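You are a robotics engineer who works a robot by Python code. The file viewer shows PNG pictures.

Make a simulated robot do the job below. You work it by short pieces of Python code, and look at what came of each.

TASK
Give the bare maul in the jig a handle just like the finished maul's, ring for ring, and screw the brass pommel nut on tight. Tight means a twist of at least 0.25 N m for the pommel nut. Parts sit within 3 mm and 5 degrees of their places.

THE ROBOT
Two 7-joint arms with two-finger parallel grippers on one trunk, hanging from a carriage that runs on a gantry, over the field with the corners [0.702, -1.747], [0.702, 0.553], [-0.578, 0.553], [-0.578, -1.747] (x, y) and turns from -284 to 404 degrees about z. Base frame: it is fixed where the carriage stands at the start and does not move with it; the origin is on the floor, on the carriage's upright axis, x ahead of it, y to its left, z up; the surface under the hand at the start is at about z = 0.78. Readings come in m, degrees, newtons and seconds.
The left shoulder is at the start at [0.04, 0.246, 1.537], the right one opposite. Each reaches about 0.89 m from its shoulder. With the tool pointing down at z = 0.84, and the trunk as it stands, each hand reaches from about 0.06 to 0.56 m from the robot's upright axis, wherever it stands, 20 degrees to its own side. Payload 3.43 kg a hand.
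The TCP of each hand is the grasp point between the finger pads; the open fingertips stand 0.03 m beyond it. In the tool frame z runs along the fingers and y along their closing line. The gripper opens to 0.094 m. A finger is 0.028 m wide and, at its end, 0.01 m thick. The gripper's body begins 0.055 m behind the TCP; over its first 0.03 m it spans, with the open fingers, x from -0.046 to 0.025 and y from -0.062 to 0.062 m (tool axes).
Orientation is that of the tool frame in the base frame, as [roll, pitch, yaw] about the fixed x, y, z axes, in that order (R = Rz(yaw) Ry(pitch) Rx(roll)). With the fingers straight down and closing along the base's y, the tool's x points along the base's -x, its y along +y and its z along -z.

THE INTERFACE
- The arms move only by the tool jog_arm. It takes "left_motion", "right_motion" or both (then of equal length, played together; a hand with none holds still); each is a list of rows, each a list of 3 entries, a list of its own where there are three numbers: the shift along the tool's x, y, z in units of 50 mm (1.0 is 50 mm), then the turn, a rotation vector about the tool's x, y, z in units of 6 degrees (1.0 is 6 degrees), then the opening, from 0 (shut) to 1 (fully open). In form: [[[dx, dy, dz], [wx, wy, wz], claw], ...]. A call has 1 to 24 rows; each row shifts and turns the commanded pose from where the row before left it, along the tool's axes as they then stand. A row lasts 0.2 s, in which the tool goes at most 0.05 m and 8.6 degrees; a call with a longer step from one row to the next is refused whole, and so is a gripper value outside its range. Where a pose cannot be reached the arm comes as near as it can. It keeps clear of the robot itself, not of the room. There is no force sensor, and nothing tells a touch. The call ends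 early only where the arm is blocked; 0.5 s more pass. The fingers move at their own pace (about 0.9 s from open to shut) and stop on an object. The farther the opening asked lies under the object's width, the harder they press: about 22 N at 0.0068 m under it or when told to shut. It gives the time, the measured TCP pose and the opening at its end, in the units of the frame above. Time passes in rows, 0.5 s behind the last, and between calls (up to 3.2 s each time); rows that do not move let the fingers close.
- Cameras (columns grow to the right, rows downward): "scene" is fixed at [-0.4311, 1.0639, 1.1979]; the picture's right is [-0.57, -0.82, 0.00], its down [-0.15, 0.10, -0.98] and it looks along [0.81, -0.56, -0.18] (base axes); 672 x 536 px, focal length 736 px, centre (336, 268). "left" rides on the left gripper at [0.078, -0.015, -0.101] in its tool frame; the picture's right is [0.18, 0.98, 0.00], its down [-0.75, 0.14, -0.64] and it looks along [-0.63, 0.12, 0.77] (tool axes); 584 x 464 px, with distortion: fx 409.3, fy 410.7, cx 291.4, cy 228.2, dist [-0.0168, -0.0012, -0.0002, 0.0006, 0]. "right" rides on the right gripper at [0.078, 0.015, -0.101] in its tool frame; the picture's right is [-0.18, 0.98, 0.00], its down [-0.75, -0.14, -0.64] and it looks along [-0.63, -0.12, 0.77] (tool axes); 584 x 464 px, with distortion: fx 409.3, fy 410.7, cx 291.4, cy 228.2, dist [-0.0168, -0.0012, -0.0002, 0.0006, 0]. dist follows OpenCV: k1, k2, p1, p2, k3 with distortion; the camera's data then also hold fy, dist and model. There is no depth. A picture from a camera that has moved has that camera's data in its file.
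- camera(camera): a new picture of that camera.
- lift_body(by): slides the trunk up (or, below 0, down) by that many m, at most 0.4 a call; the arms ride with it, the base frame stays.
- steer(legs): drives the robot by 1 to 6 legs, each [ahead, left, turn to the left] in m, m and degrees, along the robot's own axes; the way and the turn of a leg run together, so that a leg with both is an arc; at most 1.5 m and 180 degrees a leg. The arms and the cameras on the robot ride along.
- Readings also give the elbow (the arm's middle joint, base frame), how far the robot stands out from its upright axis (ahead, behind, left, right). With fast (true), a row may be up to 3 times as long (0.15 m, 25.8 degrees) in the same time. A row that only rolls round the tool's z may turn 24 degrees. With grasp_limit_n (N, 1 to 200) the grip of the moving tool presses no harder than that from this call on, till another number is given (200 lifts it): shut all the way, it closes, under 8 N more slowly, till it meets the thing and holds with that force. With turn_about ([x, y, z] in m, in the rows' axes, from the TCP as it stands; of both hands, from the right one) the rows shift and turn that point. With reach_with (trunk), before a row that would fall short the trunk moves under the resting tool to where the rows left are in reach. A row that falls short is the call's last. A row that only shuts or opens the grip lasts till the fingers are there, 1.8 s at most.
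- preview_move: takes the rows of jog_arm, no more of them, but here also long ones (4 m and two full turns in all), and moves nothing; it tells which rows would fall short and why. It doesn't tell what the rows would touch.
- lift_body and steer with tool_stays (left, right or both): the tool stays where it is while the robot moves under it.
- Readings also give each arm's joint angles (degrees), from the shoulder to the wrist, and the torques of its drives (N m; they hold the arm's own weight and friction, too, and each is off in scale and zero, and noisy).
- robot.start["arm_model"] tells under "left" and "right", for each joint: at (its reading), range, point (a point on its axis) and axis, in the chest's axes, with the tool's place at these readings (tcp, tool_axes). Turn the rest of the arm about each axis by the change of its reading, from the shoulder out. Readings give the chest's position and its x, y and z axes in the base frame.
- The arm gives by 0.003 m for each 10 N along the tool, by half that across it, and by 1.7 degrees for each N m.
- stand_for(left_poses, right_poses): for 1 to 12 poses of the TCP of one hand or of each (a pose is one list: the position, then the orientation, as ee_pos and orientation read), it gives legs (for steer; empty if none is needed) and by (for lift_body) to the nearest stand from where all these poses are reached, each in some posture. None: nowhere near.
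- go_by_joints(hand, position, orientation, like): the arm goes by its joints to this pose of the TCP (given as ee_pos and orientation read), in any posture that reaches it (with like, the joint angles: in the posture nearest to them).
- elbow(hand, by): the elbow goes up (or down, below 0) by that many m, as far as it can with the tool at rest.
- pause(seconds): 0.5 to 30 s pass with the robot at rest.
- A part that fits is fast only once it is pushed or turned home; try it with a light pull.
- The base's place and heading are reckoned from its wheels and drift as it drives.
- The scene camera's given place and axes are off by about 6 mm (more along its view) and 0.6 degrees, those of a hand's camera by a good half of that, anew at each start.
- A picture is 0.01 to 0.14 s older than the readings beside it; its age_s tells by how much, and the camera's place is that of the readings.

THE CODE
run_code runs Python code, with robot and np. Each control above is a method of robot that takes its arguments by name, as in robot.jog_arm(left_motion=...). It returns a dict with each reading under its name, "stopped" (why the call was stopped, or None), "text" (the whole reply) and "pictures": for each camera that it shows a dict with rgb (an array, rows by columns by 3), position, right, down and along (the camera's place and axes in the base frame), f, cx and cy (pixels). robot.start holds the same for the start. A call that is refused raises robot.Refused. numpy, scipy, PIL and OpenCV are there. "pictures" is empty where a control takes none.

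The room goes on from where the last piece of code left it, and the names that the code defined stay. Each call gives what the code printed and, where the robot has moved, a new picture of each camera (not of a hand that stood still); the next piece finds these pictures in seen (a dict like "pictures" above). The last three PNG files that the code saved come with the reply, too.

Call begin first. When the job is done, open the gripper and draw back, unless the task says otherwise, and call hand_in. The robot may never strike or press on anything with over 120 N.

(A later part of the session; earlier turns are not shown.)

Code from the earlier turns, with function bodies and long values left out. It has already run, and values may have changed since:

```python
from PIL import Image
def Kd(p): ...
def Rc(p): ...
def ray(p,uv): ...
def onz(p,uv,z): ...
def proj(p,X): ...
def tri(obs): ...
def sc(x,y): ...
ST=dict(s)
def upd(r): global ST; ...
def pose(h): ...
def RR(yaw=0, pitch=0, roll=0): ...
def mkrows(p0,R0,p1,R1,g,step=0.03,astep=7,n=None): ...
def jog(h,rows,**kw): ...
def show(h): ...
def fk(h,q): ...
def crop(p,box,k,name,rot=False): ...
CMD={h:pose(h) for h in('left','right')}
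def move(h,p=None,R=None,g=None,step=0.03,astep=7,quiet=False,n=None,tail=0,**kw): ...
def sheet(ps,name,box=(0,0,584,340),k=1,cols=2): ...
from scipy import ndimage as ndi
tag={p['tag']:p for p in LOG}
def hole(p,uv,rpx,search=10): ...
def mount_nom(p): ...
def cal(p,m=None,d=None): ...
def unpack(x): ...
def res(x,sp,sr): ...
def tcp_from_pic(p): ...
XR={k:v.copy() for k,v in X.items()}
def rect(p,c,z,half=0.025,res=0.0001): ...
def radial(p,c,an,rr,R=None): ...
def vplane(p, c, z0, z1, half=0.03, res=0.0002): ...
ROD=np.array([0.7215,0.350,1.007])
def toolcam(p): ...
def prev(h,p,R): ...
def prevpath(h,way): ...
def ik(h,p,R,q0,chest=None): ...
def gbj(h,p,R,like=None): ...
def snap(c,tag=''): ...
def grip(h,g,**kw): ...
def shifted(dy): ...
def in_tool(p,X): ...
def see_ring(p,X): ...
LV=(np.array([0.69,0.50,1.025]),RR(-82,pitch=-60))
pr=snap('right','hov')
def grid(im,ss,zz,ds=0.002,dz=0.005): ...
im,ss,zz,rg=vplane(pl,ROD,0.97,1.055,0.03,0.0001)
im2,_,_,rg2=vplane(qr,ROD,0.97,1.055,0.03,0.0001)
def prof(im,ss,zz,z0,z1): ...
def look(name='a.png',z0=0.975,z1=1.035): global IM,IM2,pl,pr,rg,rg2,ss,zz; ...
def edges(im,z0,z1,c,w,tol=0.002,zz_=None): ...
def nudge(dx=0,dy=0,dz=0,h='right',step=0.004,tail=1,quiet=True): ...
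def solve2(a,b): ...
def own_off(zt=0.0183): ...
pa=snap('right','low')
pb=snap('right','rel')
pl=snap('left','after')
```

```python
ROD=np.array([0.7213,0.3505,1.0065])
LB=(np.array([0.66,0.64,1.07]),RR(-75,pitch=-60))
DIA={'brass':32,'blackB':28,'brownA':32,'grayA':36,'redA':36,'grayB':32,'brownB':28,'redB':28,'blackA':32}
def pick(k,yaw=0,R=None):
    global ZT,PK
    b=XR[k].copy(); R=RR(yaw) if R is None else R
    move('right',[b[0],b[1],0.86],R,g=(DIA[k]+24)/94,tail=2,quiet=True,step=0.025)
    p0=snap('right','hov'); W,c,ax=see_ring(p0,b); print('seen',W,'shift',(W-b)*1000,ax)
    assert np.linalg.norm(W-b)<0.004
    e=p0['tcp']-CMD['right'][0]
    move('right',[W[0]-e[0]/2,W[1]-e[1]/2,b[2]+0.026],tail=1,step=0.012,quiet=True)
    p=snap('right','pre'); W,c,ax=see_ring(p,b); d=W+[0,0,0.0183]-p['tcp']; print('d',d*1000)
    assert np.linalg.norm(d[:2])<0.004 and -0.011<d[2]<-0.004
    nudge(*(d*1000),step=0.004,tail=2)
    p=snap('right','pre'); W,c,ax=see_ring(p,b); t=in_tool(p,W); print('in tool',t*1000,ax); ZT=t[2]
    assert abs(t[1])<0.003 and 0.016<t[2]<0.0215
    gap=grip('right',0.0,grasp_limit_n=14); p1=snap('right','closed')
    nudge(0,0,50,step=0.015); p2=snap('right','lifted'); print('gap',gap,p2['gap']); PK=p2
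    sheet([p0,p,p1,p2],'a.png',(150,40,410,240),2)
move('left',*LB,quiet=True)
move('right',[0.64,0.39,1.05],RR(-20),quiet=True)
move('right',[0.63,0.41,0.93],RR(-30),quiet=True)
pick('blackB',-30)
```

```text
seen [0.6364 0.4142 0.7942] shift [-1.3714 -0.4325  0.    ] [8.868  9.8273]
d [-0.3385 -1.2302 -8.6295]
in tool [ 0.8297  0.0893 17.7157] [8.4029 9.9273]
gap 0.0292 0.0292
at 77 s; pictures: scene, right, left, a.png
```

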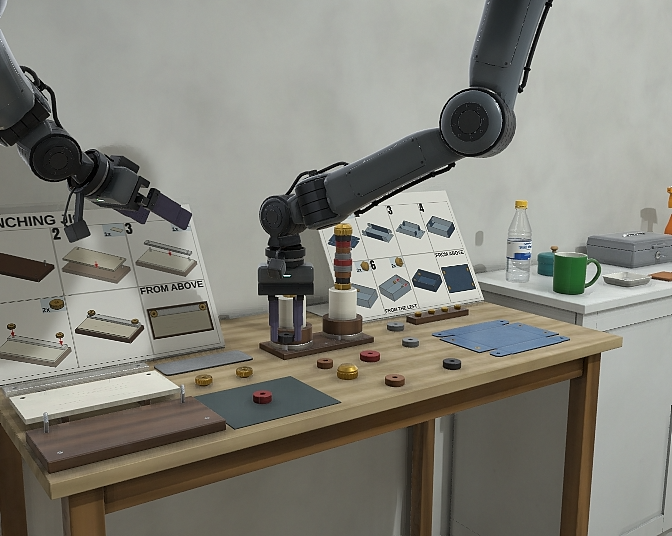

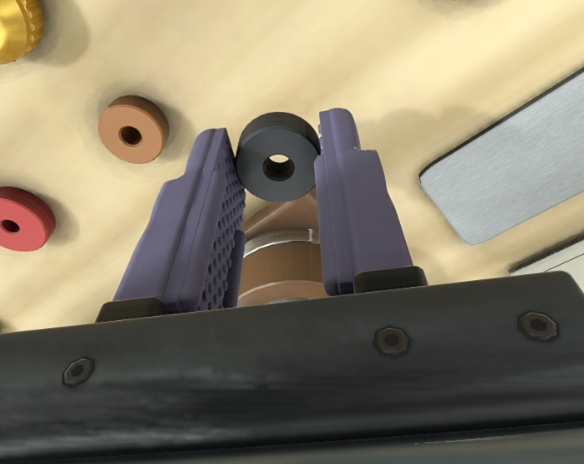

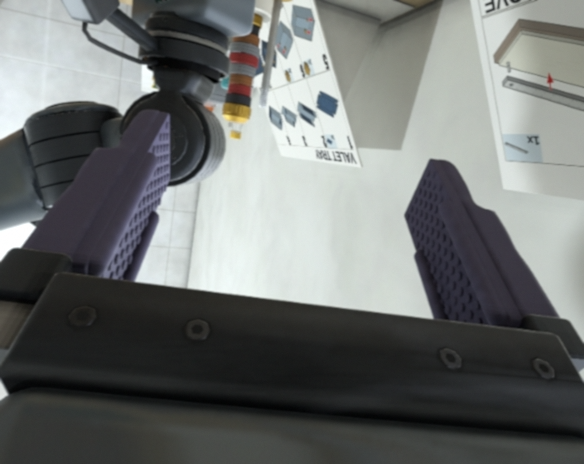

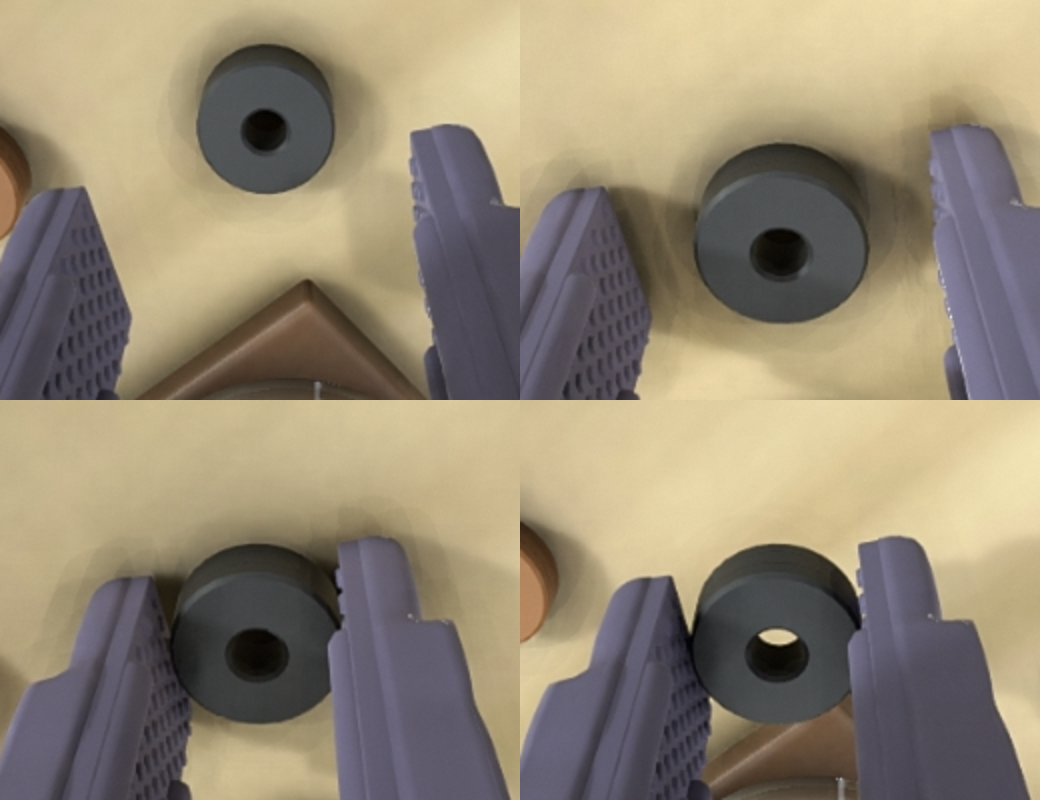

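```python
def carry(left=True):
    p0,R0=CMD['right']
    move('right',[p0[0],p0[1],0.93],quiet=True)
    move('right',[0.635,0.35,1.0],RR(-10),quiet=True)
    move('right',[0.66,0.35,1.058],RR(0),quiet=True)
    q=toolcam(PK); c,_=hole(PK,(279,167),15,search=12); t=onz(q,c,ZT); print('ring in tool',t*1000)
    off=RR(0).apply([t[0],t[1],0]); globals()['OFF']=off; globals()['HC']=c
    move('right',[ROD[0]-off[0],ROD[1]-off[1],1.058],step=0.02,quiet=True,tail=1)
    if left: move('left',*LV,quiet=True)
    for z in(0.009,0.0045):
        p=snap('right','ap'); d=ROD+[0,0,z+0.012+ZT+0.001]-off-p['tcp']; print('d',d*1000)
        assert np.linalg.norm(d[:2])<0.005
        nudge(*(d*1000),step=0.004,tail=2)
def measure(k):
    look()
    z2=np.arange(1.035,0.945-1e-9,-0.0001)
    rod=edges(IM,0.998,1.004,-0.002,0.0074,tol=0.003)
    # underside of the ring, left of the rod
    col=(ss>rod[0]/1000-0.011)&(ss<rod[0]/1000-0.006); pf=IM[:,col].astype(float).mean(1)
    d=np.linalg.norm(ndi.gaussian_filter1d(pf,3,axis=0,order=1),axis=1); m=(zz>1.004)&(zz<1.02); zb=zz[m][d[m].argmax()]
    ring=edges(IM,zb+0.001,zb+0.0025,rod[0]/1000,DIA[k]/1000+0.0005,tol=0.0025)
    W=onz(cal(pr),HC,pr['tcp'][2]-ZT); 
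    print('left: rod',rod,'ring',ring,'underside',zb,'| own: hole %.2f'%((W-ROD)@rg2*1000),'rod',edges(IM2,0.962,0.972,0,0.008,zz_=z2),'| by readings',(pr['tcp']+OFF-ROD)[:2]*1000)
carry(); measure('blackB')
```

```text
ring in tool [-0.3936 -0.4827 17.7157]
d [ -0.9072  -0.1149 -11.6189]
d [-0.8953  0.2399 -5.1248]
tcp [0.7211 0.3512 1.0414] gap 0.0292
left: rod (np.float64(-0.85), np.float64(11.1)) ring (np.float64(-1.65), np.float64(27.9)) underside 1.0103000000000026 | own: hole -0.22 rod (np.float64(0.15), np.float64(7.5)) | by readings [0.1863 0.1843]
at 86 s; pictures: scene, right, left, a.png
```

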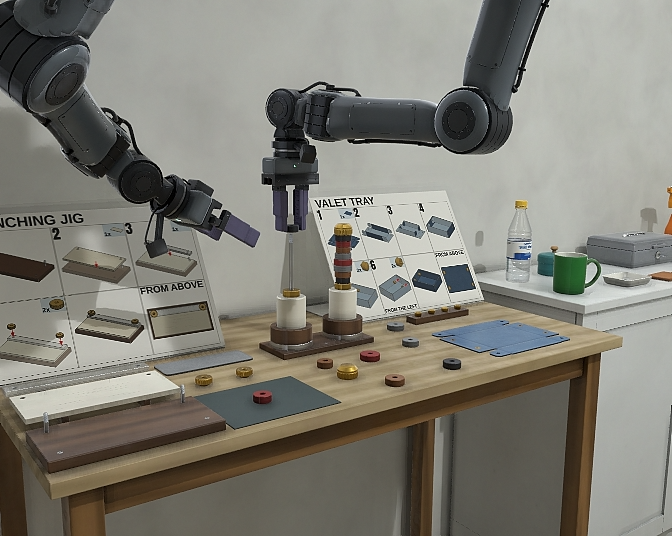

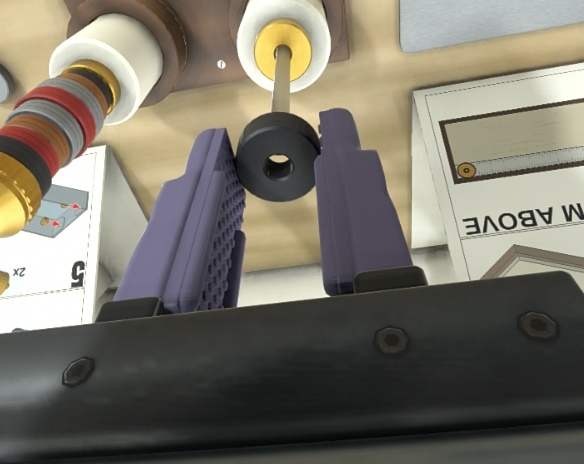

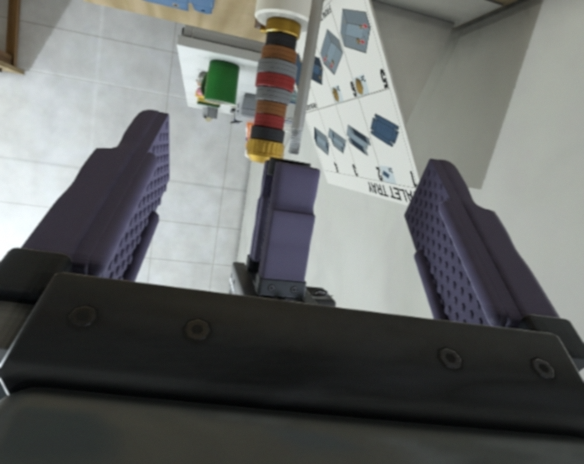

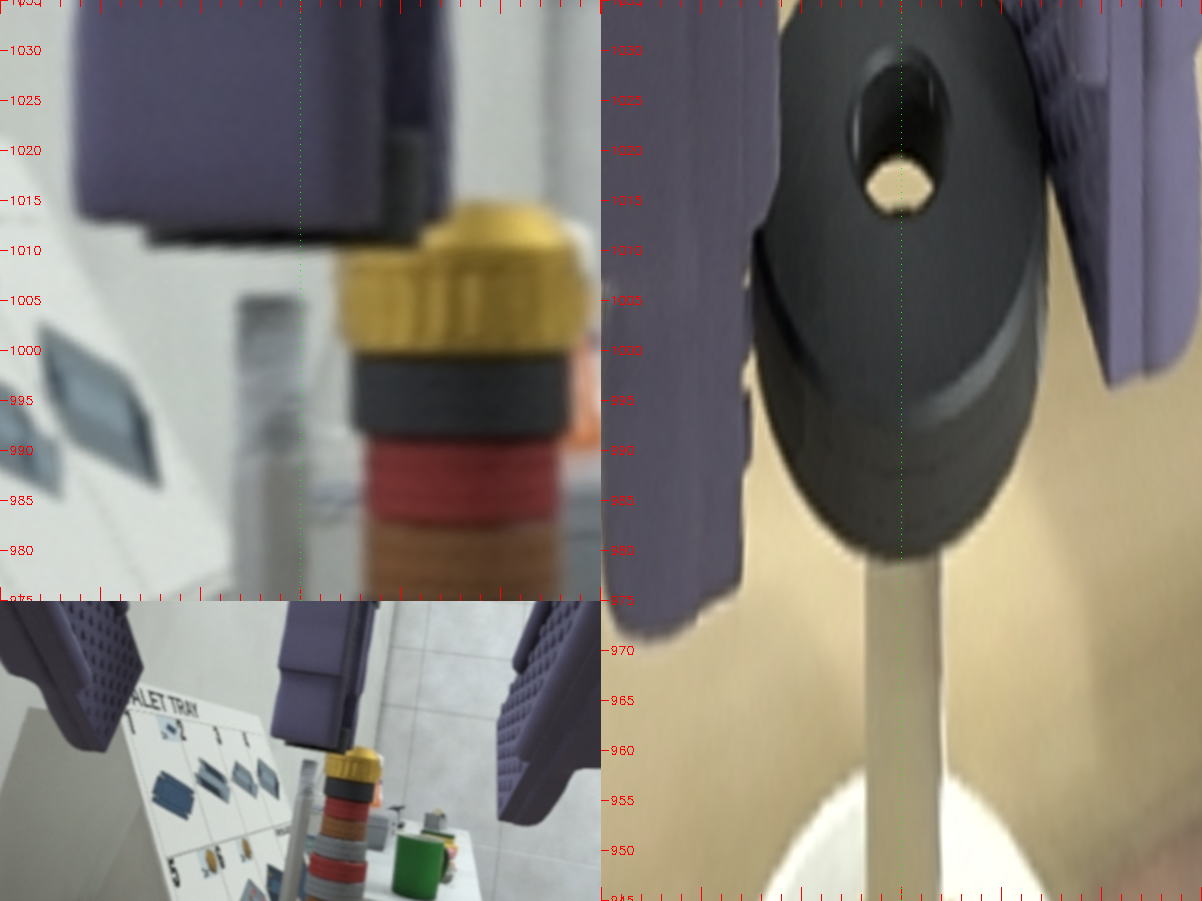

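```python
def measure(k):
    look()
    z2=np.arange(1.035,0.945-1e-9,-0.0001)
    rod=edges(IM,0.998,1.004,-0.0025,0.007,tol=0.0015)
    col=(ss>rod[0]/1000-0.011)&(ss<rod[0]/1000-0.006); pf=IM[:,col].astype(float).mean(1)
    d=np.linalg.norm(ndi.gaussian_filter1d(pf,3,axis=0,order=1),axis=1); m=(zz>1.004)&(zz<1.02); zb=zz[m][d[m].argmax()]
    ring=edges(IM,zb+0.001,zb+0.0022,rod[0]/1000,DIA[k]/1000+0.0003,tol=0.002)
    W=onz(cal(pr),HC,pr['tcp'][2]-ZT); h=(W-ROD)@rg2*1000; r2=edges(IM2,0.962,0.972,0,0.008,zz_=z2)
    o=solve2(ring[0]-rod[0]-0.1,h-r2[0]-0.2)
    print('left: rod %.2f %.1f ring %.2f %.1f underside %.4f | own: hole %.2f rod %.2f %.1f'%(*rod,*ring,zb,h,*r2),'| offset',o,'| by readings',(pr['tcp']+OFF-ROD)[:2]*1000)
    return o
nudge(1.2,-0.8,-1.5,tail=2); o=measure('blackB')
```

```text
tcp [0.7222 0.3508 1.0407] gap 0.0292
left: rod -3.00 6.6 ring -2.30 27.8 underside 1.0092 | own: hole -0.12 rod -0.10 7.4 | offset [-0.7096  0.4075] | by readings [ 1.2863 -0.2071]
at 87 s; pictures: scene, a.png
```

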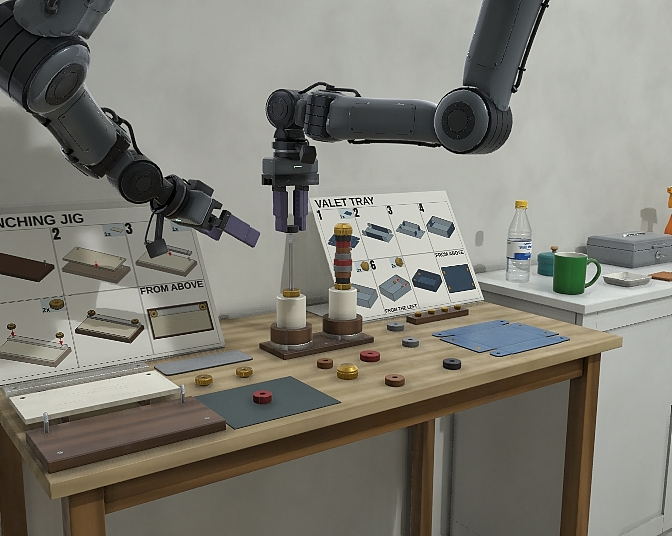

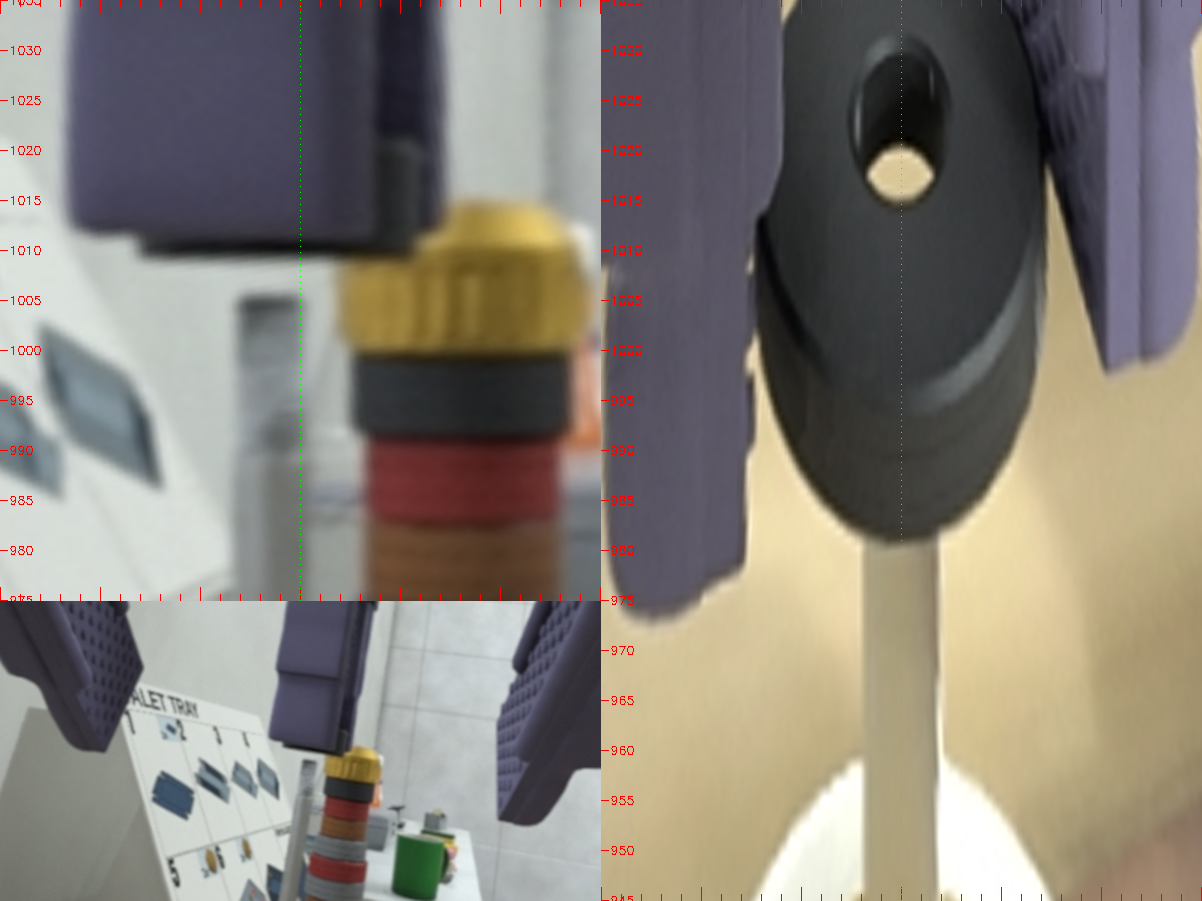

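```python
def enter(o,dz=-13):
    pa=snap('right','b4')
    nudge(-0.6*o[0],-0.6*o[1],0)
    nudge(0,0,dz,step=0.002,quiet=False)
    pb=snap('right','on'); pl=snap('left','on')
    IM,ss,zz,rg=vplane(pl,ROD,0.975,1.035,0.03,0.0001)
    ims=[np.asarray(Image.fromarray(p['rgb'][80:230,205:355]).resize((601,601),Image.BICUBIC)) for p in(pa,pb)]
    Image.fromarray(np.hstack(ims+[grid(IM,ss,zz)[:601,:601]])).save('a.png')
enter(o)
```

```text
right t 88.7 pos [0.7214, 0.3507, 1.0262] ori [-180.0, 0.0, 179.6] gap 0.0292 q [9.2, -3.4, -16.2, 86.4, -6.4, -96.2, 23.8]
   err mm [ 0.6704  0.6368 -0.5563] deg [-0.   0.  -0.4] chest [0.2545, 0.4524, 1.5354]
at 89 s; pictures: scene, right, a.png
```

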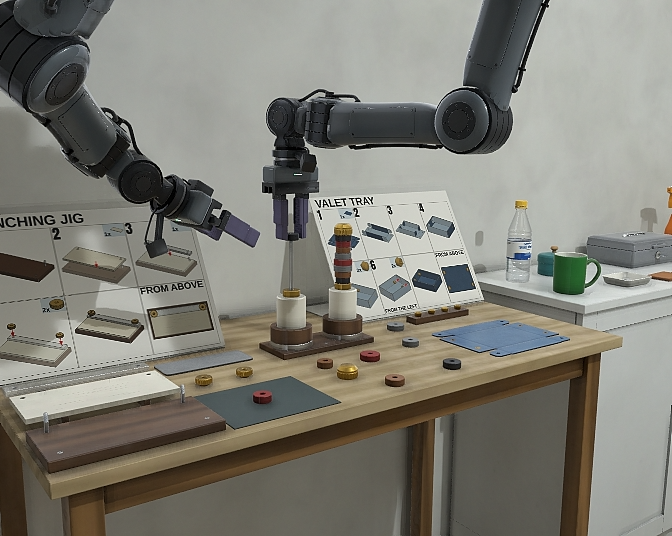

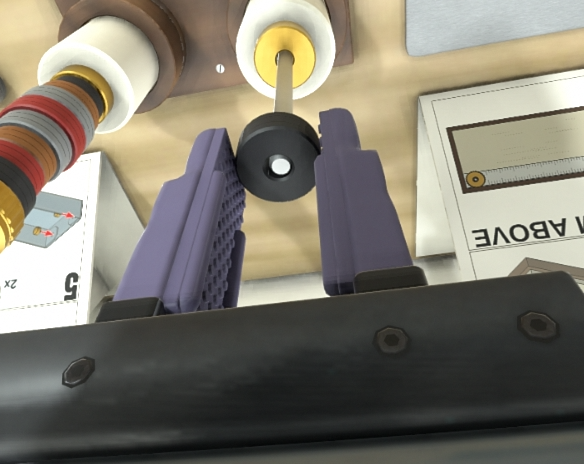

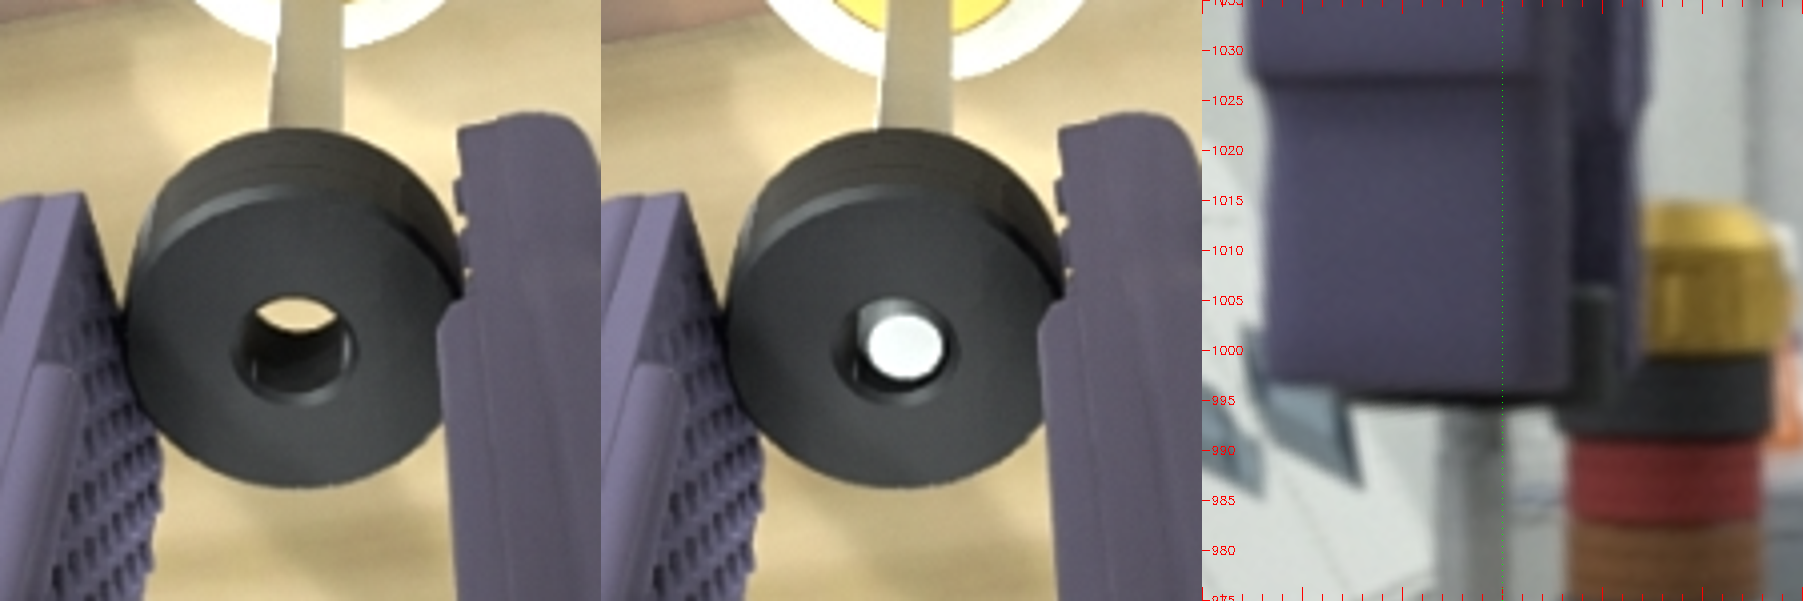

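```python
NSTACK=1
def seat(k,dx=0,dy=0):
    global NSTACK
    ztop=0.8875+0.012*NSTACK
    z=max(0.959,ztop+0.012+ZT+0.0025)
    nudge(dx,dy,0)
    e=snap('right')['tcp']-CMD['right'][0]
    nudge(0,0,(z-e[2]-CMD['right'][0][2])*1000,step=0.005,quiet=False)
    pa=snap('right','low')
    grip('right',(DIA[k]+14)/94); pb=snap('right','rel')
    move('right',[ROD[0],ROD[1],1.058],step=0.02,tail=0,quiet=True)
    pc=snap('right','up'); NSTACK+=1
    sheet([pa,pb,pc],'b.png',(180,0,380,300),2,3)
seat('blackB',0,0.6)
move('right',[0.65,0.34,1.05],quiet=True)
move('right',[0.50,0.31,0.92],quiet=True)
def pick(k,yaw=0,R=None):
    global ZT,PK
    b=XR[k].copy(); R=RR(yaw) if R is None else R
    move('right',[b[0],b[1],0.86],R,g=(DIA[k]+24)/94,tail=2,quiet=True,step=0.025)
    p0=snap('right','hov'); W,c,ax=see_ring(p0,b); print('seen',W,'shift',(W-b)*1000,ax)
    assert np.linalg.norm(W-b)<0.004
    e=p0['tcp']-CMD['right'][0]
    move('right',[W[0]-e[0]/2,W[1]-e[1]/2,b[2]+0.026],tail=1,step=0.012,quiet=True)
    p=snap('right','pre'); W,c,ax=see_ring(p,b); d=W+[0,0,0.0187]-p['tcp']; print('d',d*1000)
    assert np.linalg.norm(d[:2])<0.004 and -0.011<d[2]<-0.004
    nudge(*(d*1000),step=0.004,tail=2)
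    p=snap('right','pre'); W,c,ax=see_ring(p,b); t=in_tool(p,W); print('in tool',t*1000,ax); ZT=t[2]
    assert abs(t[1])<0.003 and 0.016<t[2]<0.0215
    gap=grip('right',0.0,grasp_limit_n=14); p1=snap('right','closed'); PK=p1
    nudge(0,0,50,step=0.015); p2=snap('right','lifted'); print('gap',gap,p2['gap'])
    sheet([p0,p,p1,p2],'c.png',(150,40,410,240),2)
pick('brownA',0)
```

```text
right t 92.4 pos [0.7219, 0.3505, 0.9591] ori [-180.0, 0.1, 179.6] gap 0.0291 q [10.3, -2.8, -17.4, 74.8, -5.6, -85.3, 24.1]
   err mm [ 1.1704 -0.1632 -0.1426] deg [-0.0003 -0.1    -0.4   ] chest [0.2544, 0.4524, 1.5354]
seen [0.4636 0.3082 0.794 ] shift [ 0.0276 -0.4431  0.    ] [8.6229 8.9743]
d [-1.0896 -0.7206 -8.9666]
in tool [-0.2268 -0.0628 16.6926] [7.6755 9.0615]
gap 0.0336 0.0336
at 104 s; pictures: scene, right, b.png, c.png
```

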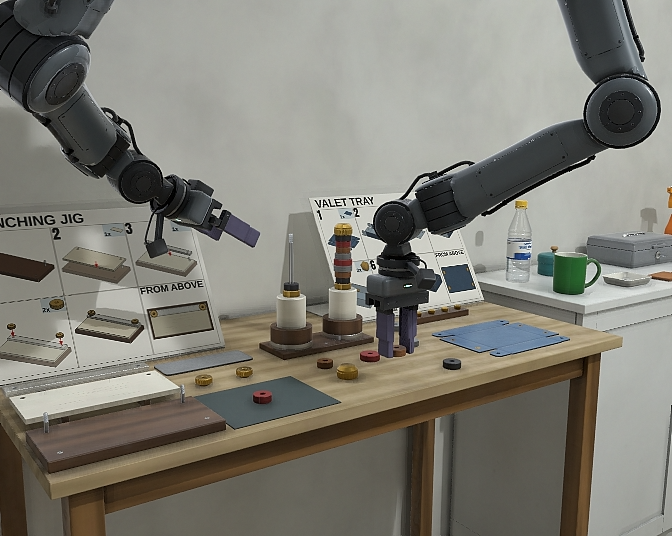

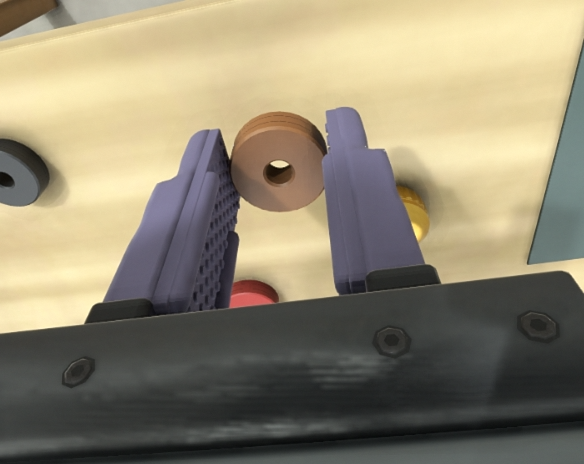

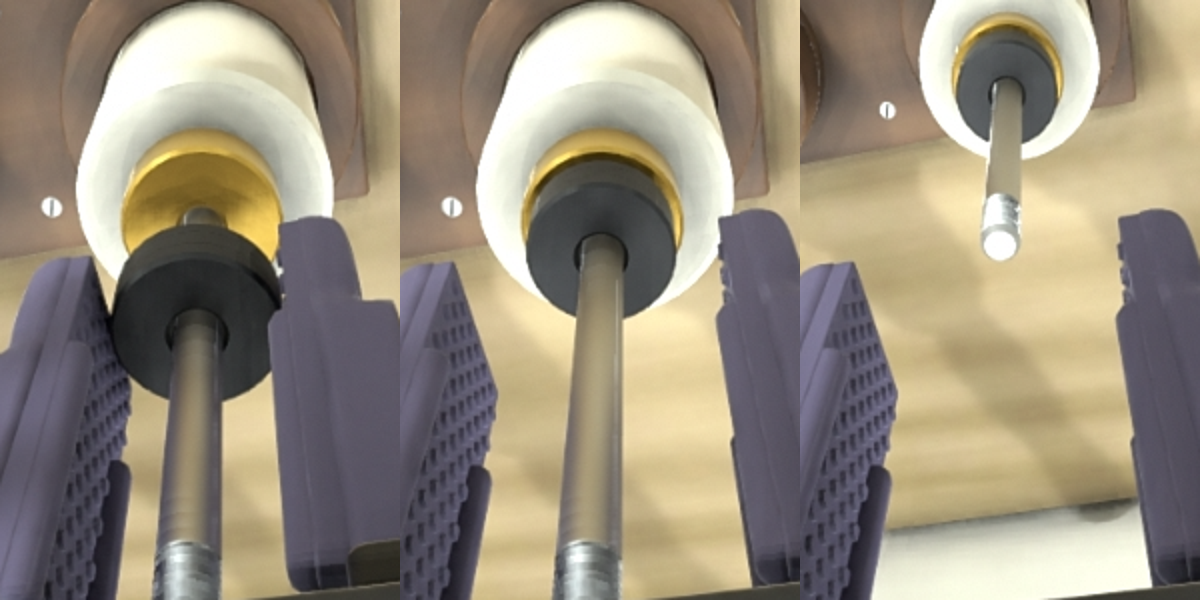

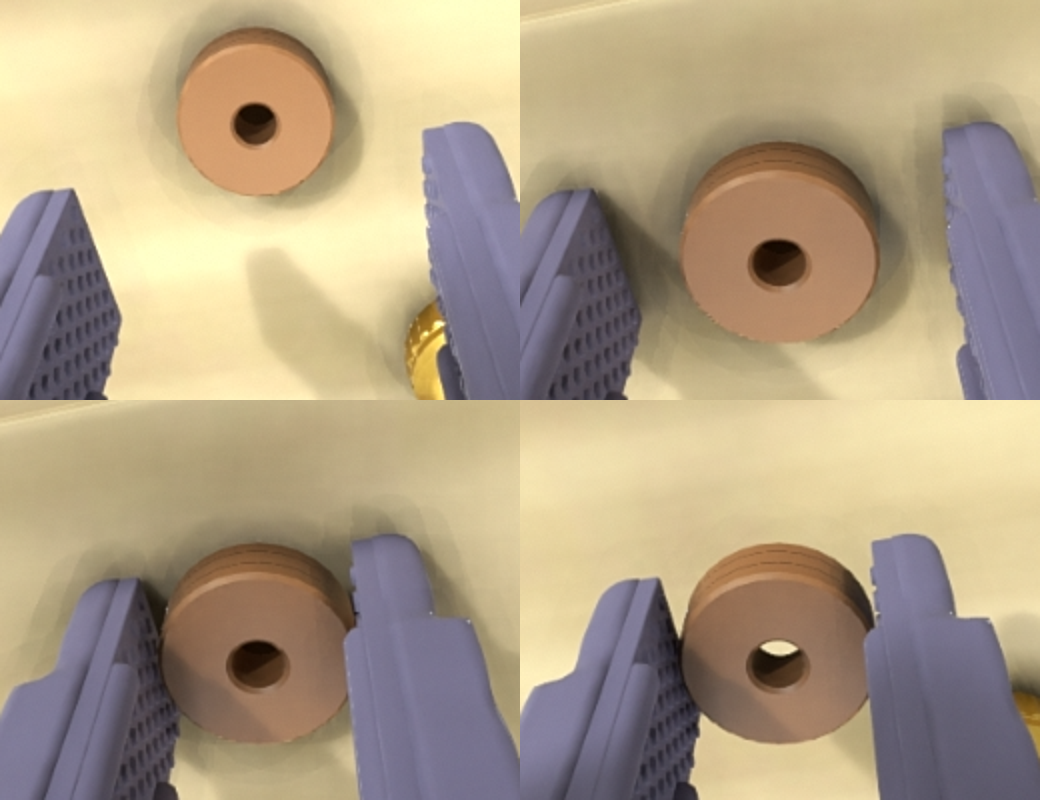

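```python
def carry(left=False):
    p0,R0=CMD['right']
    move('right',[p0[0],p0[1],0.90],quiet=True)
    move('right',[0.625,0.35,1.0],RR(-5),quiet=True)
    move('right',[0.66,0.35,1.058],RR(0),quiet=True)
    q=toolcam(PK); c,_=hole(PK,(279,167),15,search=12); t=onz(q,c,ZT); print('ring in tool',t*1000)
    off=RR(0).apply([t[0],t[1],0]); globals()['OFF']=off; globals()['HC']=c
    move('right',[ROD[0]-off[0],ROD[1]-off[1],1.058],step=0.02,quiet=True,tail=1)
    if left: move('left',*LV,quiet=True)
    for z in(0.009,0.004):
        p=snap('right','ap'); d=ROD+[0,0,z+0.012+ZT+0.001]-off-p['tcp']; print('d',d*1000)
        assert np.linalg.norm(d[:2])<0.005
        nudge(*(d*1000),step=0.004,tail=2)
carry(); o=measure('brownA')
```

```text
ring in tool [-0.5619 -0.5197 16.6926]
d [ -2.1323  -0.832  -11.8941]
d [-0.897   0.5145 -4.3207]
tcp [0.7208 0.3508 1.0413] gap 0.0336
left: rod -2.95 6.7 ring -2.90 36.2 underside 1.0113 | own: hole 0.14 rod 0.05 7.5 | offset [0.0264 0.1083] | by readings [ 0.054  -0.1757]
at 112 s; pictures: scene, right, a.png
```

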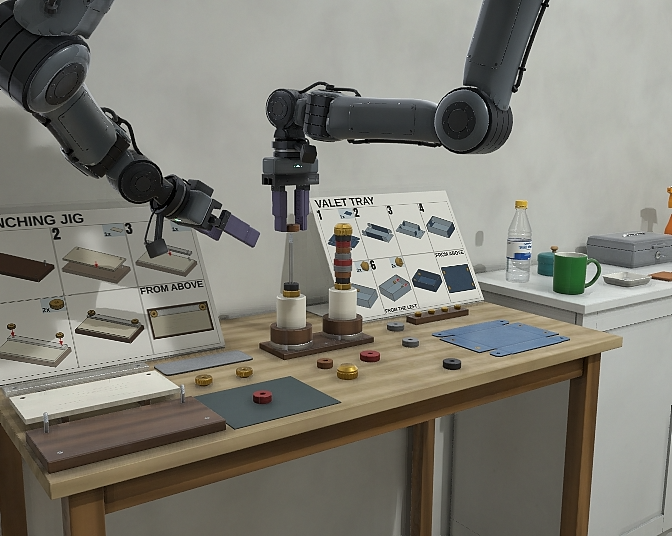

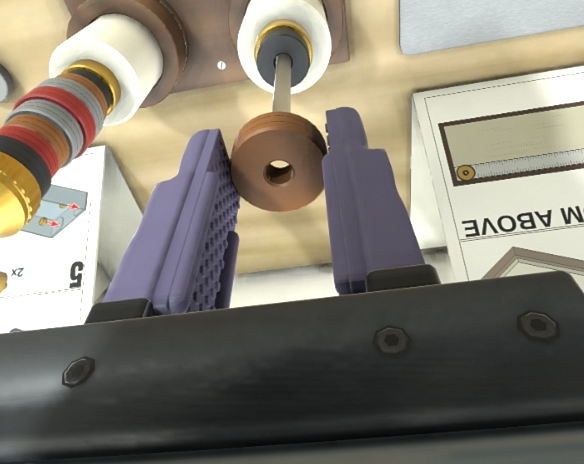

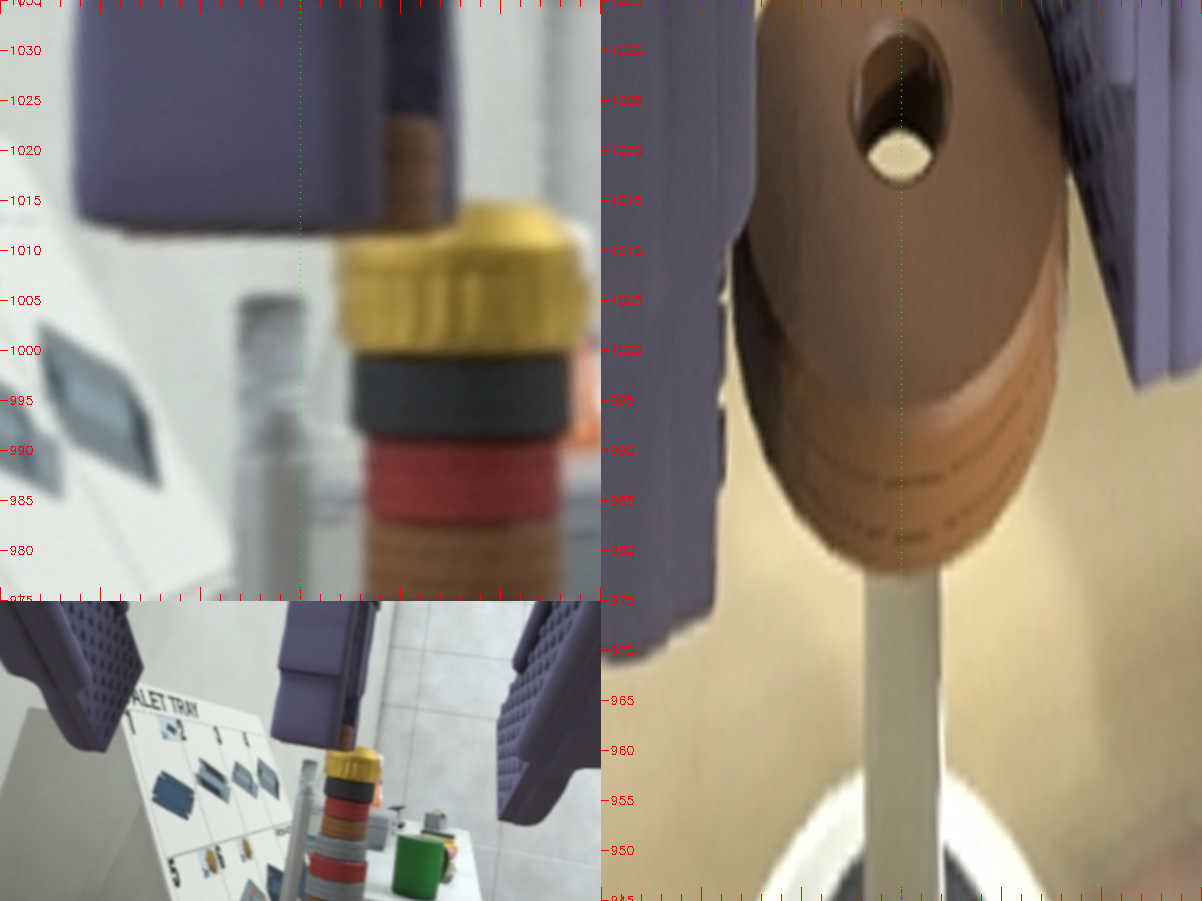

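```python
nudge(1.0,-0.3,-2,tail=1)
enter((0,0),-13)
```

```text
right t 114.3 pos [0.7219, 0.3516, 1.0258] ori [179.9, -0.1, 179.8] gap 0.0336 q [9.1, -3.4, -16.6, 86.5, -5.2, -96.3, 22.7]
   err mm [ 3.1911  1.1978 -0.9852] deg [ 0.1002  0.0998 -0.2001] chest [0.2544, 0.4524, 1.5359]
at 114 s; pictures: scene, right, a.png
```

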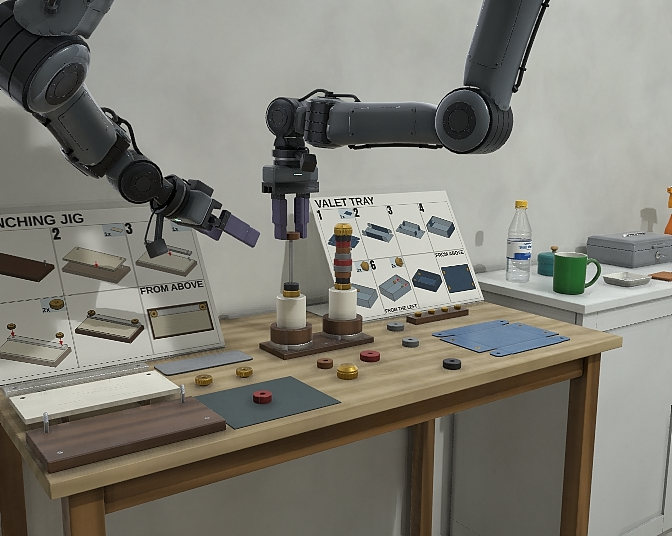

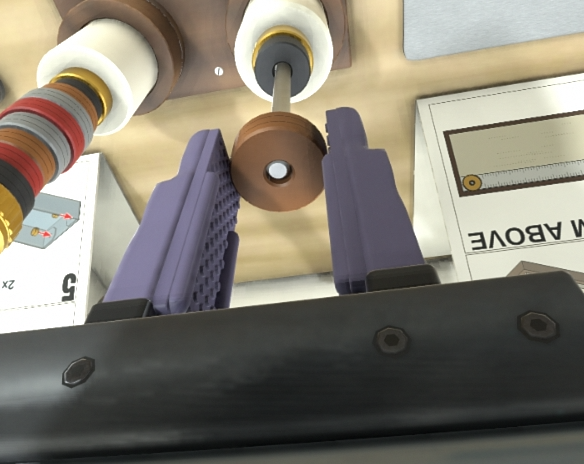

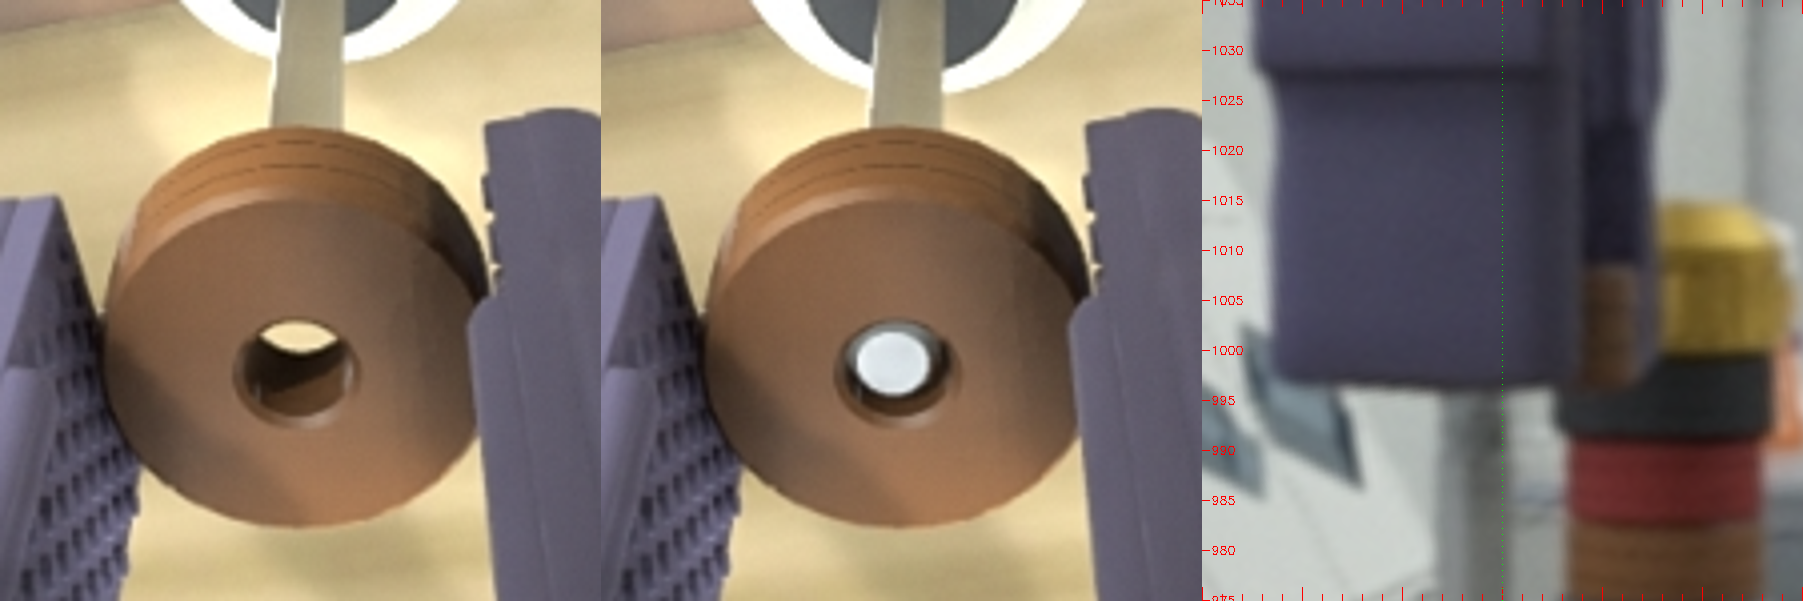

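```python
seat('brownA',0,-0.3)
move('right',[0.63,0.33,1.05],quiet=True)
move('right',[0.60,0.12,0.98],quiet=True)
print('bar end',onz(cal(tag['v3']),[(214,243),(224,272),(222,279)],0.792))
g=XR['grayA']
for yaw in(0,20,-20):
    prevpath('right',[([g[0],g[1],0.93],RR(yaw)),([g[0],g[1],0.86],RR(yaw)),([g[0],g[1],0.81],RR(yaw))])
```

```text
right t 117.9 pos [0.7223, 0.3519, 0.9598] ori [179.9, -0.1, 179.8] gap 0.0336 q [10.1, -2.9, -17.5, 74.8, -4.5, -85.4, 22.9]
   err mm [3.5911 1.7978 0.5311] deg [ 0.1002  0.0998 -0.2001] chest [0.2545, 0.4524, 1.5359]
bar end [[0.7246 0.031  0.792 ]
 [0.7597 0.0297 0.792 ]
 [0.7682 0.0254 0.792 ]]
4 every row is in reach
4 every row is in reach
4 every row is in reach
at 124 s; pictures: scene, right, b.png
```

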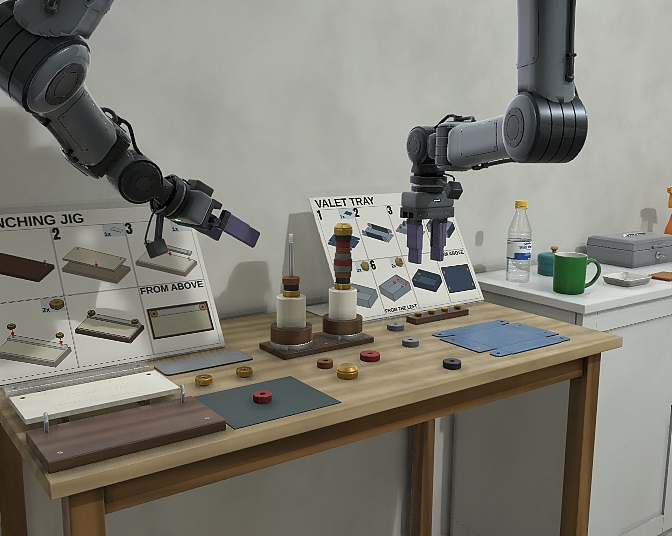

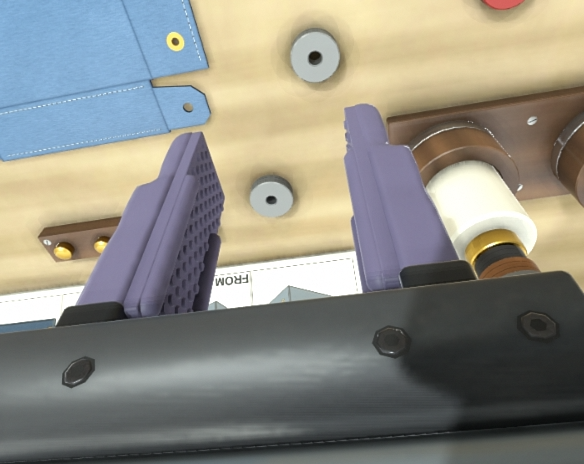

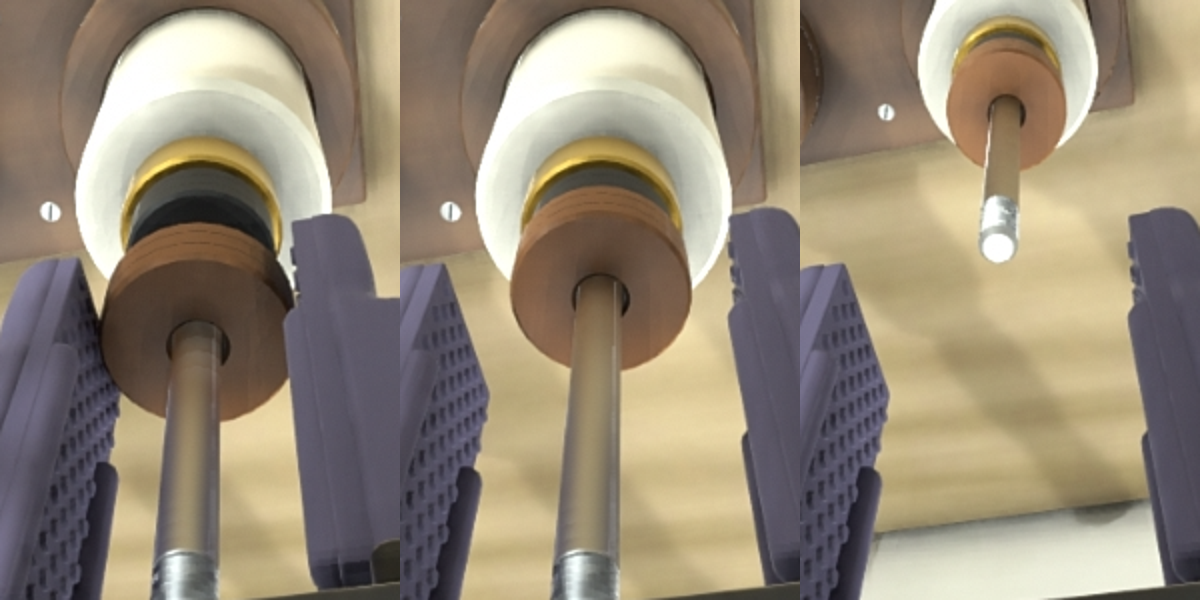

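```python
def sync():
    p=snap('right','sync'); CMD['right']=(p['tcp'].copy(),CMD['right'][1])
sync()
move('right',[g[0],g[1],0.93],quiet=True)
pick('grayA',0); show('right'); print(ST['chest position'])
```

```text
seen [0.7292 0.0852 0.7943] shift [ 0.2529 -0.4239  0.    ] [8.6584 9.0572]
d [ 0.8861  0.5728 -6.6417]
in tool [ 0.2379 -0.4913 19.1799] [7.6894 9.3102]
gap 0.0353 0.0353
right t 131.9 pos [0.7292, 0.0865, 0.8647] ori [179.9, -0.1, 179.9] gap 0.0353 q [15.8, 7.4, 12.0, 50.3, -9.8, -67.2, -3.9]
[0.2545, 0.4524, 1.5356]
at 132 s; pictures: scene, right, c.png
```

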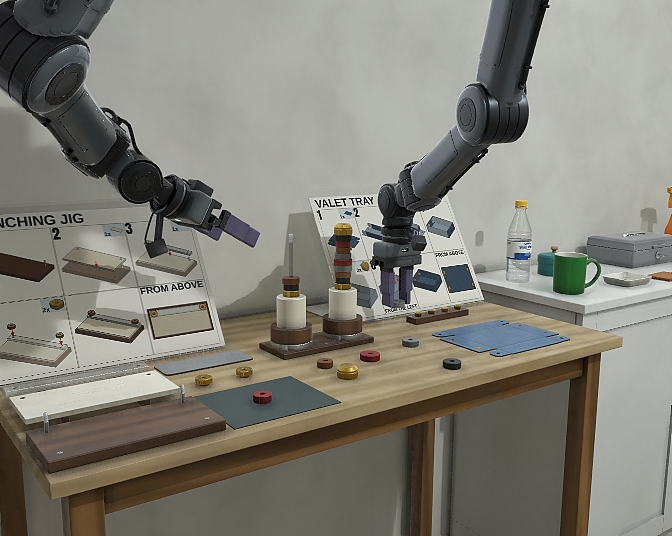

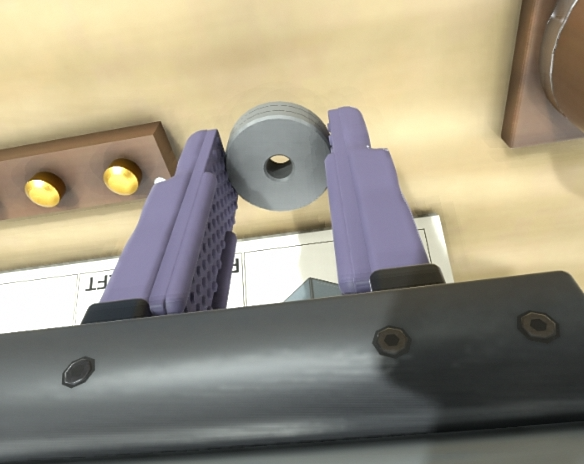

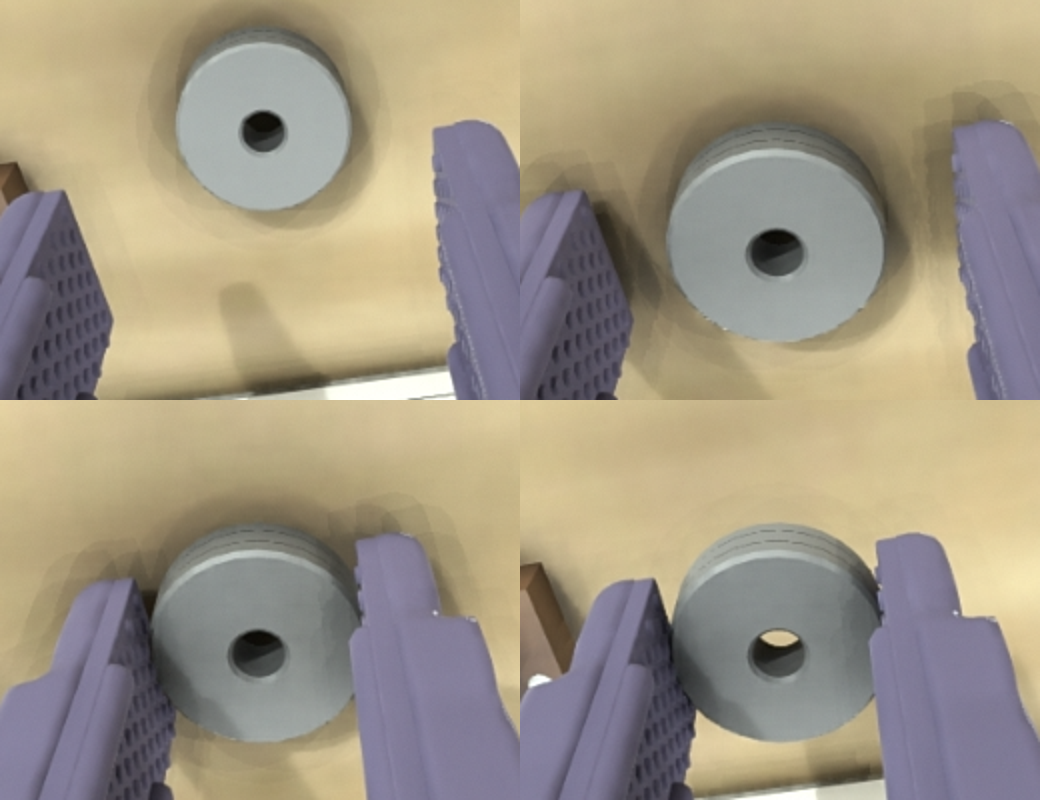

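```python
move('right',[0.70,0.086,0.91],quiet=True)
move('right',[0.59,0.10,0.92],quiet=True)
move('right',[0.58,0.30,0.93],quiet=True)
def carry(left=False):
    p0,R0=CMD['right']
    if p0[2]<0.9: move('right',[p0[0],p0[1],0.90],quiet=True)
    move('right',[0.625,0.35,1.0],RR(-5),quiet=True)
    move('right',[0.66,0.35,1.058],RR(0),quiet=True,tail=1); sync()
    q=toolcam(PK); c,_=hole(PK,(279,167),15,search=12); t=onz(q,c,ZT); print('ring in tool',t*1000)
    off=RR(0).apply([t[0]+0.0006,t[1],0]); globals()['OFF']=off; globals()['HC']=c
    move('right',[ROD[0]-off[0],ROD[1]-off[1],1.058],step=0.02,quiet=True,tail=1)
    if left: move('left',*LV,quiet=True)
    for z in(0.009,0.0035):
        p=snap('right','ap'); d=ROD+[0,0,z+0.012+ZT+0.001]-off-p['tcp']; print('d',d*1000)
        assert np.linalg.norm(d[:2])<0.005
        nudge(*(d*1000),step=0.004,tail=2)
carry(); o=measure('grayA')
```

```text
ring in tool [ 0.0196 -0.3159 19.1799]
d [ 0.1667 -0.2091 -8.899 ]
d [-1.2579 -0.0239 -6.0591]
tcp [0.7206 0.3501 1.043 ] gap 0.0353
left: rod -3.00 6.4 ring -2.80 35.6 underside 1.0098 | own: hole 0.80 rod 1.15 7.5 | offset [-0.2447  0.6192] | by readings [-1.3392 -0.6716]
at 142 s; pictures: scene, right, a.png
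```

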